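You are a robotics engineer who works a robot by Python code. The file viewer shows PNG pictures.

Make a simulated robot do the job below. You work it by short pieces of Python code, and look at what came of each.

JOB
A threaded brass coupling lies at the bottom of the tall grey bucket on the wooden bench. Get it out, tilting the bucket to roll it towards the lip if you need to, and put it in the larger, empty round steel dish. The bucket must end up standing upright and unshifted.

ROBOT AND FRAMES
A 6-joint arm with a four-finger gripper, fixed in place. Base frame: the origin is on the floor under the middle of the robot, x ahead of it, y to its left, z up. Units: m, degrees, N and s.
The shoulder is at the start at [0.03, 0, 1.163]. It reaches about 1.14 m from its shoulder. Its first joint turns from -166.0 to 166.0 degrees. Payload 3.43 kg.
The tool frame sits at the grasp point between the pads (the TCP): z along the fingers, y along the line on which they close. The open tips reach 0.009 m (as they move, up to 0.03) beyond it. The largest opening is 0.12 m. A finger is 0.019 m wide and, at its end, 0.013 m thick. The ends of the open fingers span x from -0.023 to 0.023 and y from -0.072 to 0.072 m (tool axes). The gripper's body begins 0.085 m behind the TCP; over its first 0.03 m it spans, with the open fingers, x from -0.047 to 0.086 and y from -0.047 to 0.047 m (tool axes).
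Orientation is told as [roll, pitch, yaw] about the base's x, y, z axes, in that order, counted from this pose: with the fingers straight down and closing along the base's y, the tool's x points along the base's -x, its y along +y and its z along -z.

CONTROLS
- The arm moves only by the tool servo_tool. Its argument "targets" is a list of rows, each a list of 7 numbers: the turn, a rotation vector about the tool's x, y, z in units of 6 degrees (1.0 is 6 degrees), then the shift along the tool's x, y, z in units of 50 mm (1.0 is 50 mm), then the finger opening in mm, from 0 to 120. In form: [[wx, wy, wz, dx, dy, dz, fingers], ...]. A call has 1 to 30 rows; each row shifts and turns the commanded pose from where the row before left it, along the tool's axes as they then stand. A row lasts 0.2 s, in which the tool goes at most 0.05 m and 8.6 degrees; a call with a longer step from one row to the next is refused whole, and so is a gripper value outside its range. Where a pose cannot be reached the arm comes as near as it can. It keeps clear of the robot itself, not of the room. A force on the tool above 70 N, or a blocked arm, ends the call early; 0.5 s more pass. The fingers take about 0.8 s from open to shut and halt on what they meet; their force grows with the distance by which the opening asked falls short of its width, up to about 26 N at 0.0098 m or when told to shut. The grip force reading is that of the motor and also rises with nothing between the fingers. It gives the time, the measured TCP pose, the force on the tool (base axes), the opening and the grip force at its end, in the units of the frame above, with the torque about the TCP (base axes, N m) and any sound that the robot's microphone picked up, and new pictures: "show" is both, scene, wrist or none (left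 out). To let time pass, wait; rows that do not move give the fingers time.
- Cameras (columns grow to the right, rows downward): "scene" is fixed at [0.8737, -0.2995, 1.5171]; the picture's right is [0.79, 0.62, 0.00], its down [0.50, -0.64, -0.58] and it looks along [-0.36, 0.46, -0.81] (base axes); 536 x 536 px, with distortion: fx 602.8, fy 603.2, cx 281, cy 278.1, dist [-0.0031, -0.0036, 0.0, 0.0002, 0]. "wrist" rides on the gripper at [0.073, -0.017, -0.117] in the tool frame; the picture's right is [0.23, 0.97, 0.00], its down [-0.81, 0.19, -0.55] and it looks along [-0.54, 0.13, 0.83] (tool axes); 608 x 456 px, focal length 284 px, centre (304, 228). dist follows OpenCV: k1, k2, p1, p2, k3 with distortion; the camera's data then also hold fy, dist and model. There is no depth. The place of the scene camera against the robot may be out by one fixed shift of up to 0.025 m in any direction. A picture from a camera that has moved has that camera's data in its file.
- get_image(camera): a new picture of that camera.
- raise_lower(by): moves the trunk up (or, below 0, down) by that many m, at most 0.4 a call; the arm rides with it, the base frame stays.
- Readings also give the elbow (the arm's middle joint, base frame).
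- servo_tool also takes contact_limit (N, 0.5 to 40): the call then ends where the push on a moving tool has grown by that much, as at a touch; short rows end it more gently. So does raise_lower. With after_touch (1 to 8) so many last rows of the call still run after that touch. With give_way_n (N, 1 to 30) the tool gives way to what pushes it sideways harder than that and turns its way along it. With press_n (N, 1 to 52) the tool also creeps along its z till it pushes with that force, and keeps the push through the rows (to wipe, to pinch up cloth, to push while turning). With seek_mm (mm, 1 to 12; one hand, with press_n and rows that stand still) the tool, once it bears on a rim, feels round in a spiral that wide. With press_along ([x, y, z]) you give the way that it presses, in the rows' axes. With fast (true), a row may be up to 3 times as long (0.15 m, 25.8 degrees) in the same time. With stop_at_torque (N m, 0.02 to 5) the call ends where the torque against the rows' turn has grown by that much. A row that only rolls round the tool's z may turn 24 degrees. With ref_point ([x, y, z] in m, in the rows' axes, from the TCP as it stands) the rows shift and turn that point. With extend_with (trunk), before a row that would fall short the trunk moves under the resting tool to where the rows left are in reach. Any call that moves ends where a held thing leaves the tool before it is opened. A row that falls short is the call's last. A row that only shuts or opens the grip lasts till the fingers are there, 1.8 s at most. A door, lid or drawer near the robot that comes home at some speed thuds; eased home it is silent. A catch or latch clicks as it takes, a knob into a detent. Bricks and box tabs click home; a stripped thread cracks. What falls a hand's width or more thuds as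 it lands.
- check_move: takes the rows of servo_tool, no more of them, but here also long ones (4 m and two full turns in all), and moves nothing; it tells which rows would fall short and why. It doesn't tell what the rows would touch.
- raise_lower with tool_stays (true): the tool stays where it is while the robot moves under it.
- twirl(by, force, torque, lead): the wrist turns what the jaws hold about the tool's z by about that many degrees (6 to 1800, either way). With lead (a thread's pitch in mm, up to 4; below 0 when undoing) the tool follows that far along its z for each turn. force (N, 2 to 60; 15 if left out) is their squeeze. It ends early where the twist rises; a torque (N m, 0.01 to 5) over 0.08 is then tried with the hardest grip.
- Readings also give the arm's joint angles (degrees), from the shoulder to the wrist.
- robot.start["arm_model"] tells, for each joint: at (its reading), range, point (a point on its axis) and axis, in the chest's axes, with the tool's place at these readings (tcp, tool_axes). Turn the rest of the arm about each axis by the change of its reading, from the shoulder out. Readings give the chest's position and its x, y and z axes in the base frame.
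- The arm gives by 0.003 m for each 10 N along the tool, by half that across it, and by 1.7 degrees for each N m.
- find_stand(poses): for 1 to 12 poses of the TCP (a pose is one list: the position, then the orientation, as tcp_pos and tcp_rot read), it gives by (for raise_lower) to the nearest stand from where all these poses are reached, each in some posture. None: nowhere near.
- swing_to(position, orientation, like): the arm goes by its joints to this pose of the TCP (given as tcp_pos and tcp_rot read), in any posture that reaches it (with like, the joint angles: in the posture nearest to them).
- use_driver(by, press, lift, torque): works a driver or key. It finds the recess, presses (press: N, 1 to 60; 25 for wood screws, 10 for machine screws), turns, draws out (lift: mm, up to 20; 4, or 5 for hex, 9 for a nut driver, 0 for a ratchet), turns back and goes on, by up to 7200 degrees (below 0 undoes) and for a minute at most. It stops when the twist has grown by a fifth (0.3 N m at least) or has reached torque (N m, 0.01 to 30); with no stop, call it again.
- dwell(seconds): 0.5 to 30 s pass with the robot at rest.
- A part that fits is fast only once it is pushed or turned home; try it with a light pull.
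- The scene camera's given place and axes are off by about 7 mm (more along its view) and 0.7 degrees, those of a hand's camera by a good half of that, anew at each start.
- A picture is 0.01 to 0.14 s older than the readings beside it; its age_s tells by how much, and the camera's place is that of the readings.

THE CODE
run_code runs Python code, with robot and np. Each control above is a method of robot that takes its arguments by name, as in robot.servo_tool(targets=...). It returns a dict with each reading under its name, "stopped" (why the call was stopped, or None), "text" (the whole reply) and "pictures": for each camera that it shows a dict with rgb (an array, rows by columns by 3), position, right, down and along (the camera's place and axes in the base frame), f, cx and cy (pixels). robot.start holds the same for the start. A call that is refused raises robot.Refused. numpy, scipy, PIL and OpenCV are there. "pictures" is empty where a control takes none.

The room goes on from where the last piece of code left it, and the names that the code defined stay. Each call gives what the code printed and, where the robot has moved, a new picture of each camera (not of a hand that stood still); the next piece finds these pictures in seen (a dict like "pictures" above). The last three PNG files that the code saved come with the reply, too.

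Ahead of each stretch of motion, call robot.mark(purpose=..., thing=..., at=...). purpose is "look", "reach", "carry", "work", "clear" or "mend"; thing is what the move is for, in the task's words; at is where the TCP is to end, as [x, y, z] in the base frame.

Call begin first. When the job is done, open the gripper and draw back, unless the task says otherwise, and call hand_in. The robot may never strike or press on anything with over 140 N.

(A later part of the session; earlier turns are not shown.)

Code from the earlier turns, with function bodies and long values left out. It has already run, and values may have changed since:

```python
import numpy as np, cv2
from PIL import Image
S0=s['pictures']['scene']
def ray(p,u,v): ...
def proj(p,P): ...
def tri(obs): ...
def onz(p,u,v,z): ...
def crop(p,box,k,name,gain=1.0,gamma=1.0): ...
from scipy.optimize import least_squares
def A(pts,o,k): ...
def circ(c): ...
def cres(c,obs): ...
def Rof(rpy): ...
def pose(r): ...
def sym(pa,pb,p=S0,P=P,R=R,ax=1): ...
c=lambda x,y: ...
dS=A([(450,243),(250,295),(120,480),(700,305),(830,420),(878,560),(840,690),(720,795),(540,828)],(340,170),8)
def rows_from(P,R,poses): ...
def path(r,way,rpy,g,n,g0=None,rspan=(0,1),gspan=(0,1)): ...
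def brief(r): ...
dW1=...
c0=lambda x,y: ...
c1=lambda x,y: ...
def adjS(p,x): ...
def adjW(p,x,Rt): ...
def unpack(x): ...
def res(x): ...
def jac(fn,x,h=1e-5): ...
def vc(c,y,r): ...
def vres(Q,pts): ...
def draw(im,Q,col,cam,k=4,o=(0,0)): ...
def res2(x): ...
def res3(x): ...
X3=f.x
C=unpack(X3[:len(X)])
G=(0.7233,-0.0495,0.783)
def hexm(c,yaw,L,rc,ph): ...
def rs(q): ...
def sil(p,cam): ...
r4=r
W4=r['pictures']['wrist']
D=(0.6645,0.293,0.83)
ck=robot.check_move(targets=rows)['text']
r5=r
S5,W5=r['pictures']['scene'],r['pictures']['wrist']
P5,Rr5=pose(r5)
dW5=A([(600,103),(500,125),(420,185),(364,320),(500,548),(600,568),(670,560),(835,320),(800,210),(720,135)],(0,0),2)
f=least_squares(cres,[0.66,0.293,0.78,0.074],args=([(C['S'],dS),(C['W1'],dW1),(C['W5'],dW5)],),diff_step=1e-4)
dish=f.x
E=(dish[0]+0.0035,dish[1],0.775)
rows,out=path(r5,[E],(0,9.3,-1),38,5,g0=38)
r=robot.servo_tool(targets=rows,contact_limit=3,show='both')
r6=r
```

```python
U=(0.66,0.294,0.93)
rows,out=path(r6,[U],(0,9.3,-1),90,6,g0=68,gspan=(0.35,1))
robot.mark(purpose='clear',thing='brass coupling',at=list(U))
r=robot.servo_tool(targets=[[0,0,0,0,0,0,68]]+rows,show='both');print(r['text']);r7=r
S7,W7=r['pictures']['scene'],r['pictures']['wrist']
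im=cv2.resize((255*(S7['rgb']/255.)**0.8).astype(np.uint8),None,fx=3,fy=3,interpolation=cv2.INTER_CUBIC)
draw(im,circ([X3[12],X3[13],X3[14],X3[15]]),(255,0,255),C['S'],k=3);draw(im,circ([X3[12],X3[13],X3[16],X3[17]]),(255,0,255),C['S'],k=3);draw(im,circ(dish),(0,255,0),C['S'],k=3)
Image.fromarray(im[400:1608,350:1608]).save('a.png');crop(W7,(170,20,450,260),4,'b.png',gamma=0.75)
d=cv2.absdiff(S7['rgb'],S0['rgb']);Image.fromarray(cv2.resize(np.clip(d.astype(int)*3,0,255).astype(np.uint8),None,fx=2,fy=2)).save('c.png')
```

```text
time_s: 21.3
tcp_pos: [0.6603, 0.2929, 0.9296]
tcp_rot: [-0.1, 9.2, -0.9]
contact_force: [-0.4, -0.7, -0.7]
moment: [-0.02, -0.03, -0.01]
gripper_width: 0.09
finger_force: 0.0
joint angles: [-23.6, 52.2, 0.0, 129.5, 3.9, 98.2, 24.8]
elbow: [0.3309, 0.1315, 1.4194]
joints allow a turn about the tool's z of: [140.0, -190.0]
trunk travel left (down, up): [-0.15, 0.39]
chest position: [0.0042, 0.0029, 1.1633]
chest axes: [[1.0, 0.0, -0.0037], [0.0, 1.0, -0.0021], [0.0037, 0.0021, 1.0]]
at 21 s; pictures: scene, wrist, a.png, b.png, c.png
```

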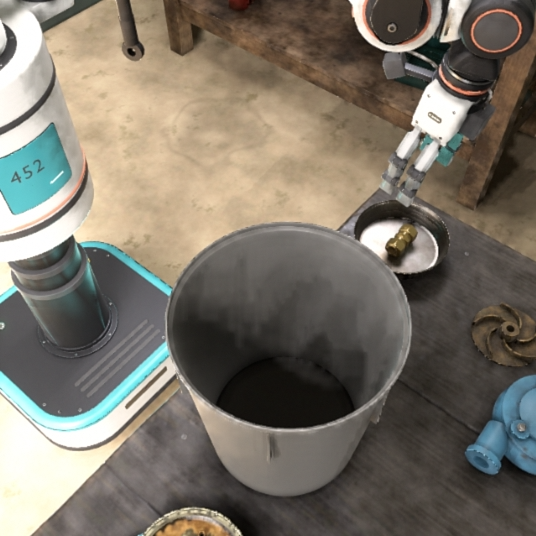

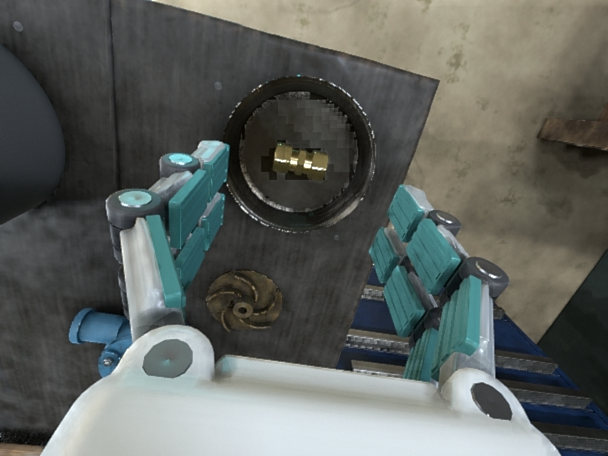

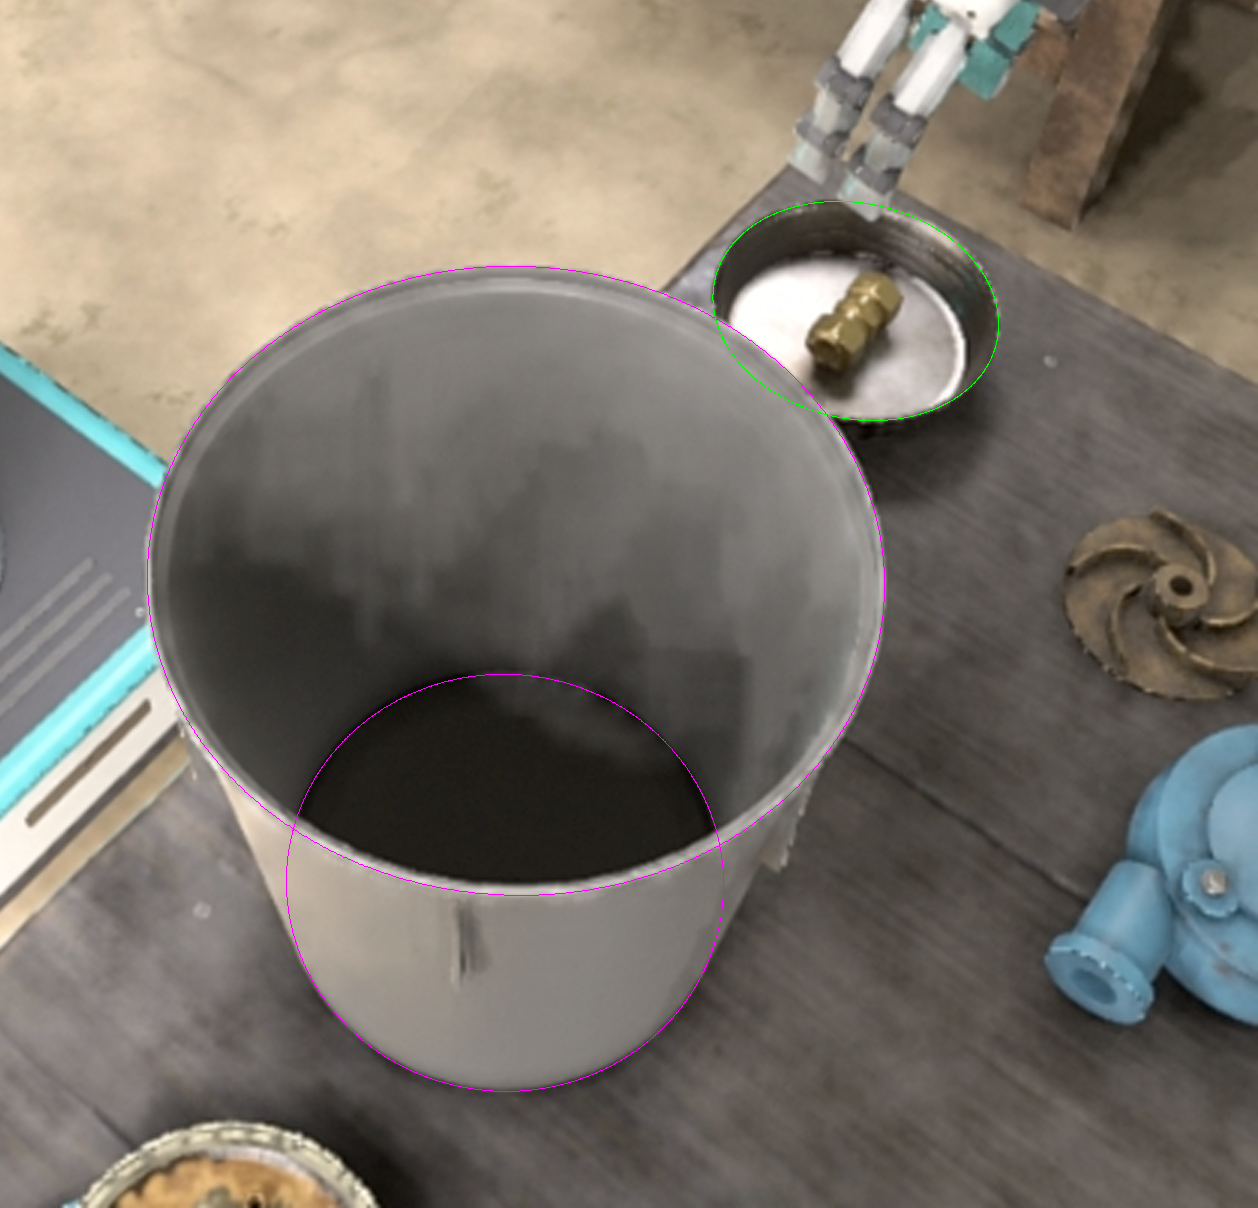

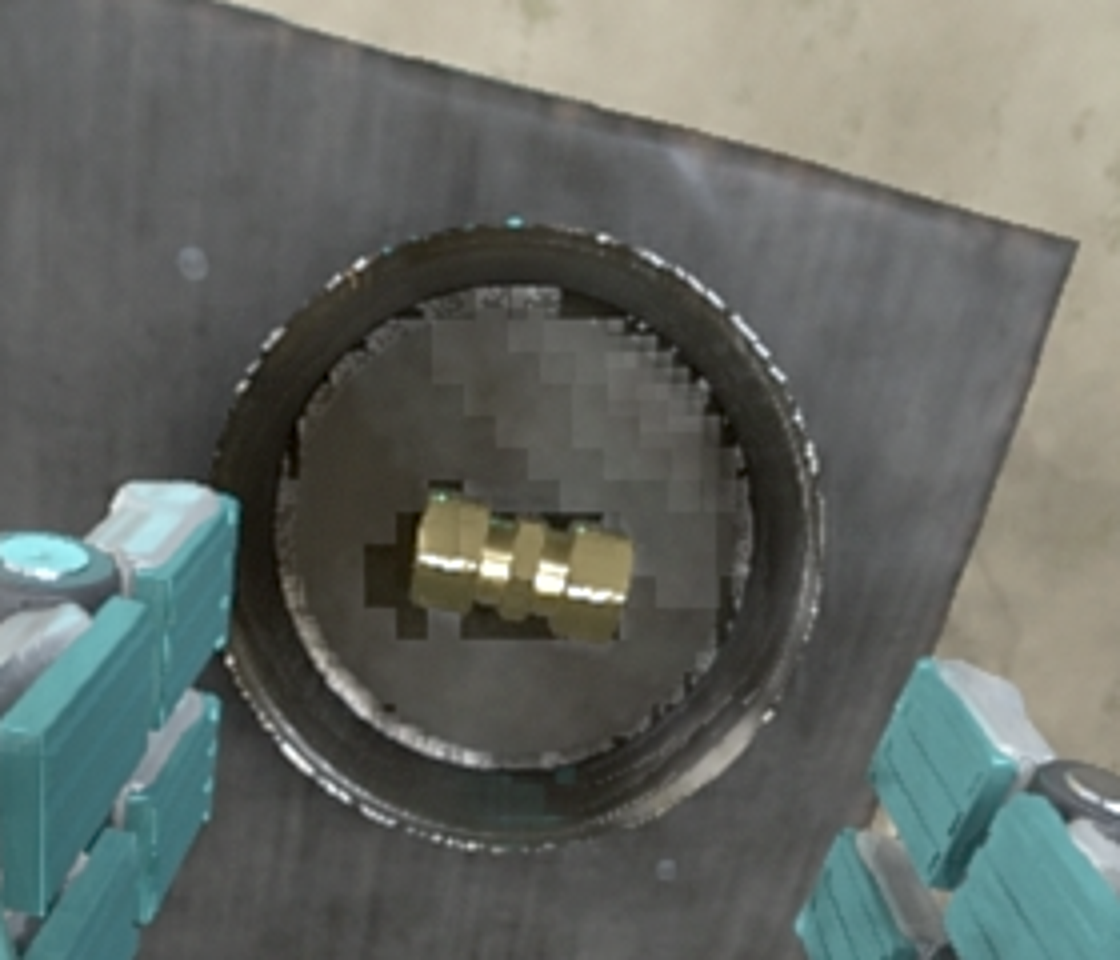

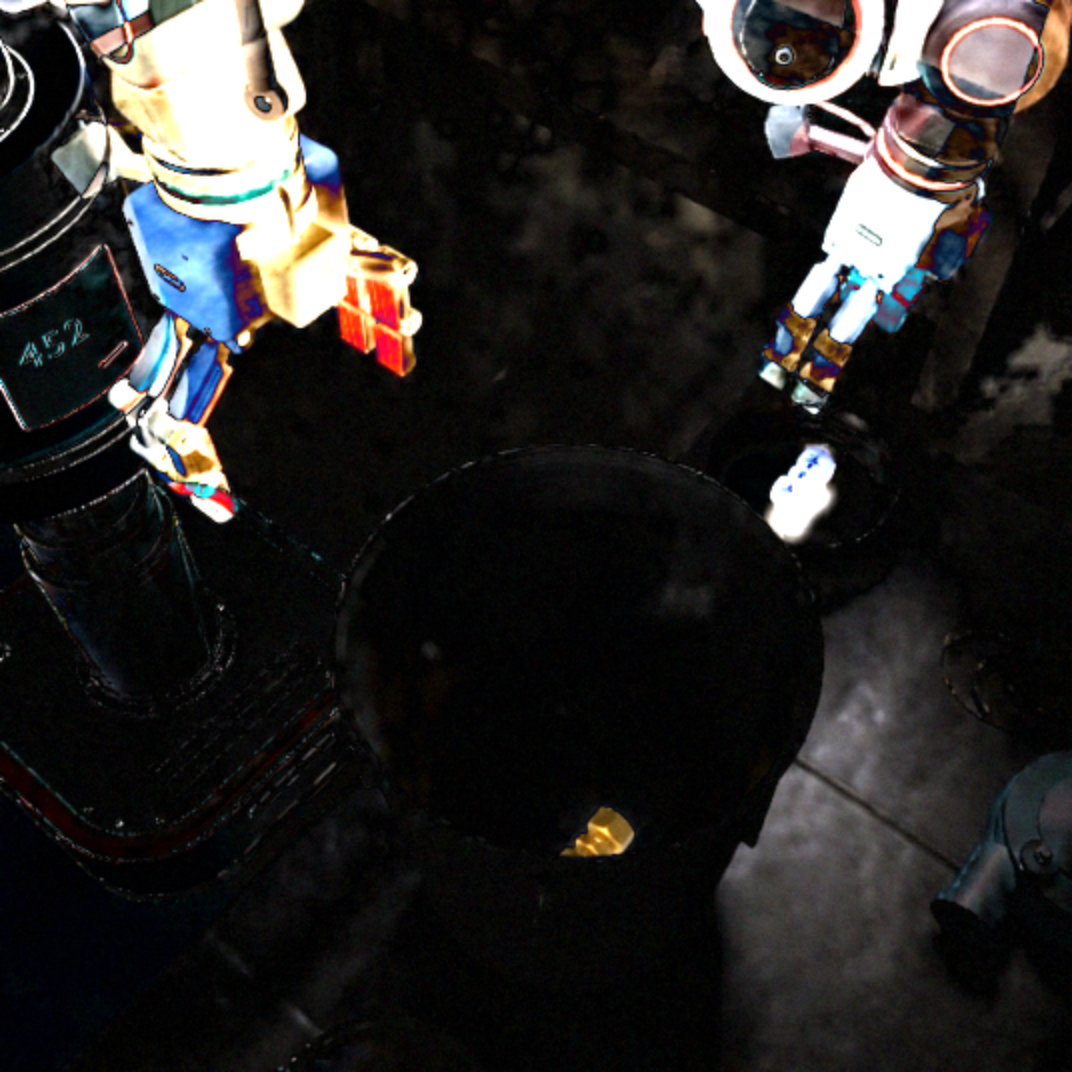

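Request:
hand_in()

```text
Handed in.
```

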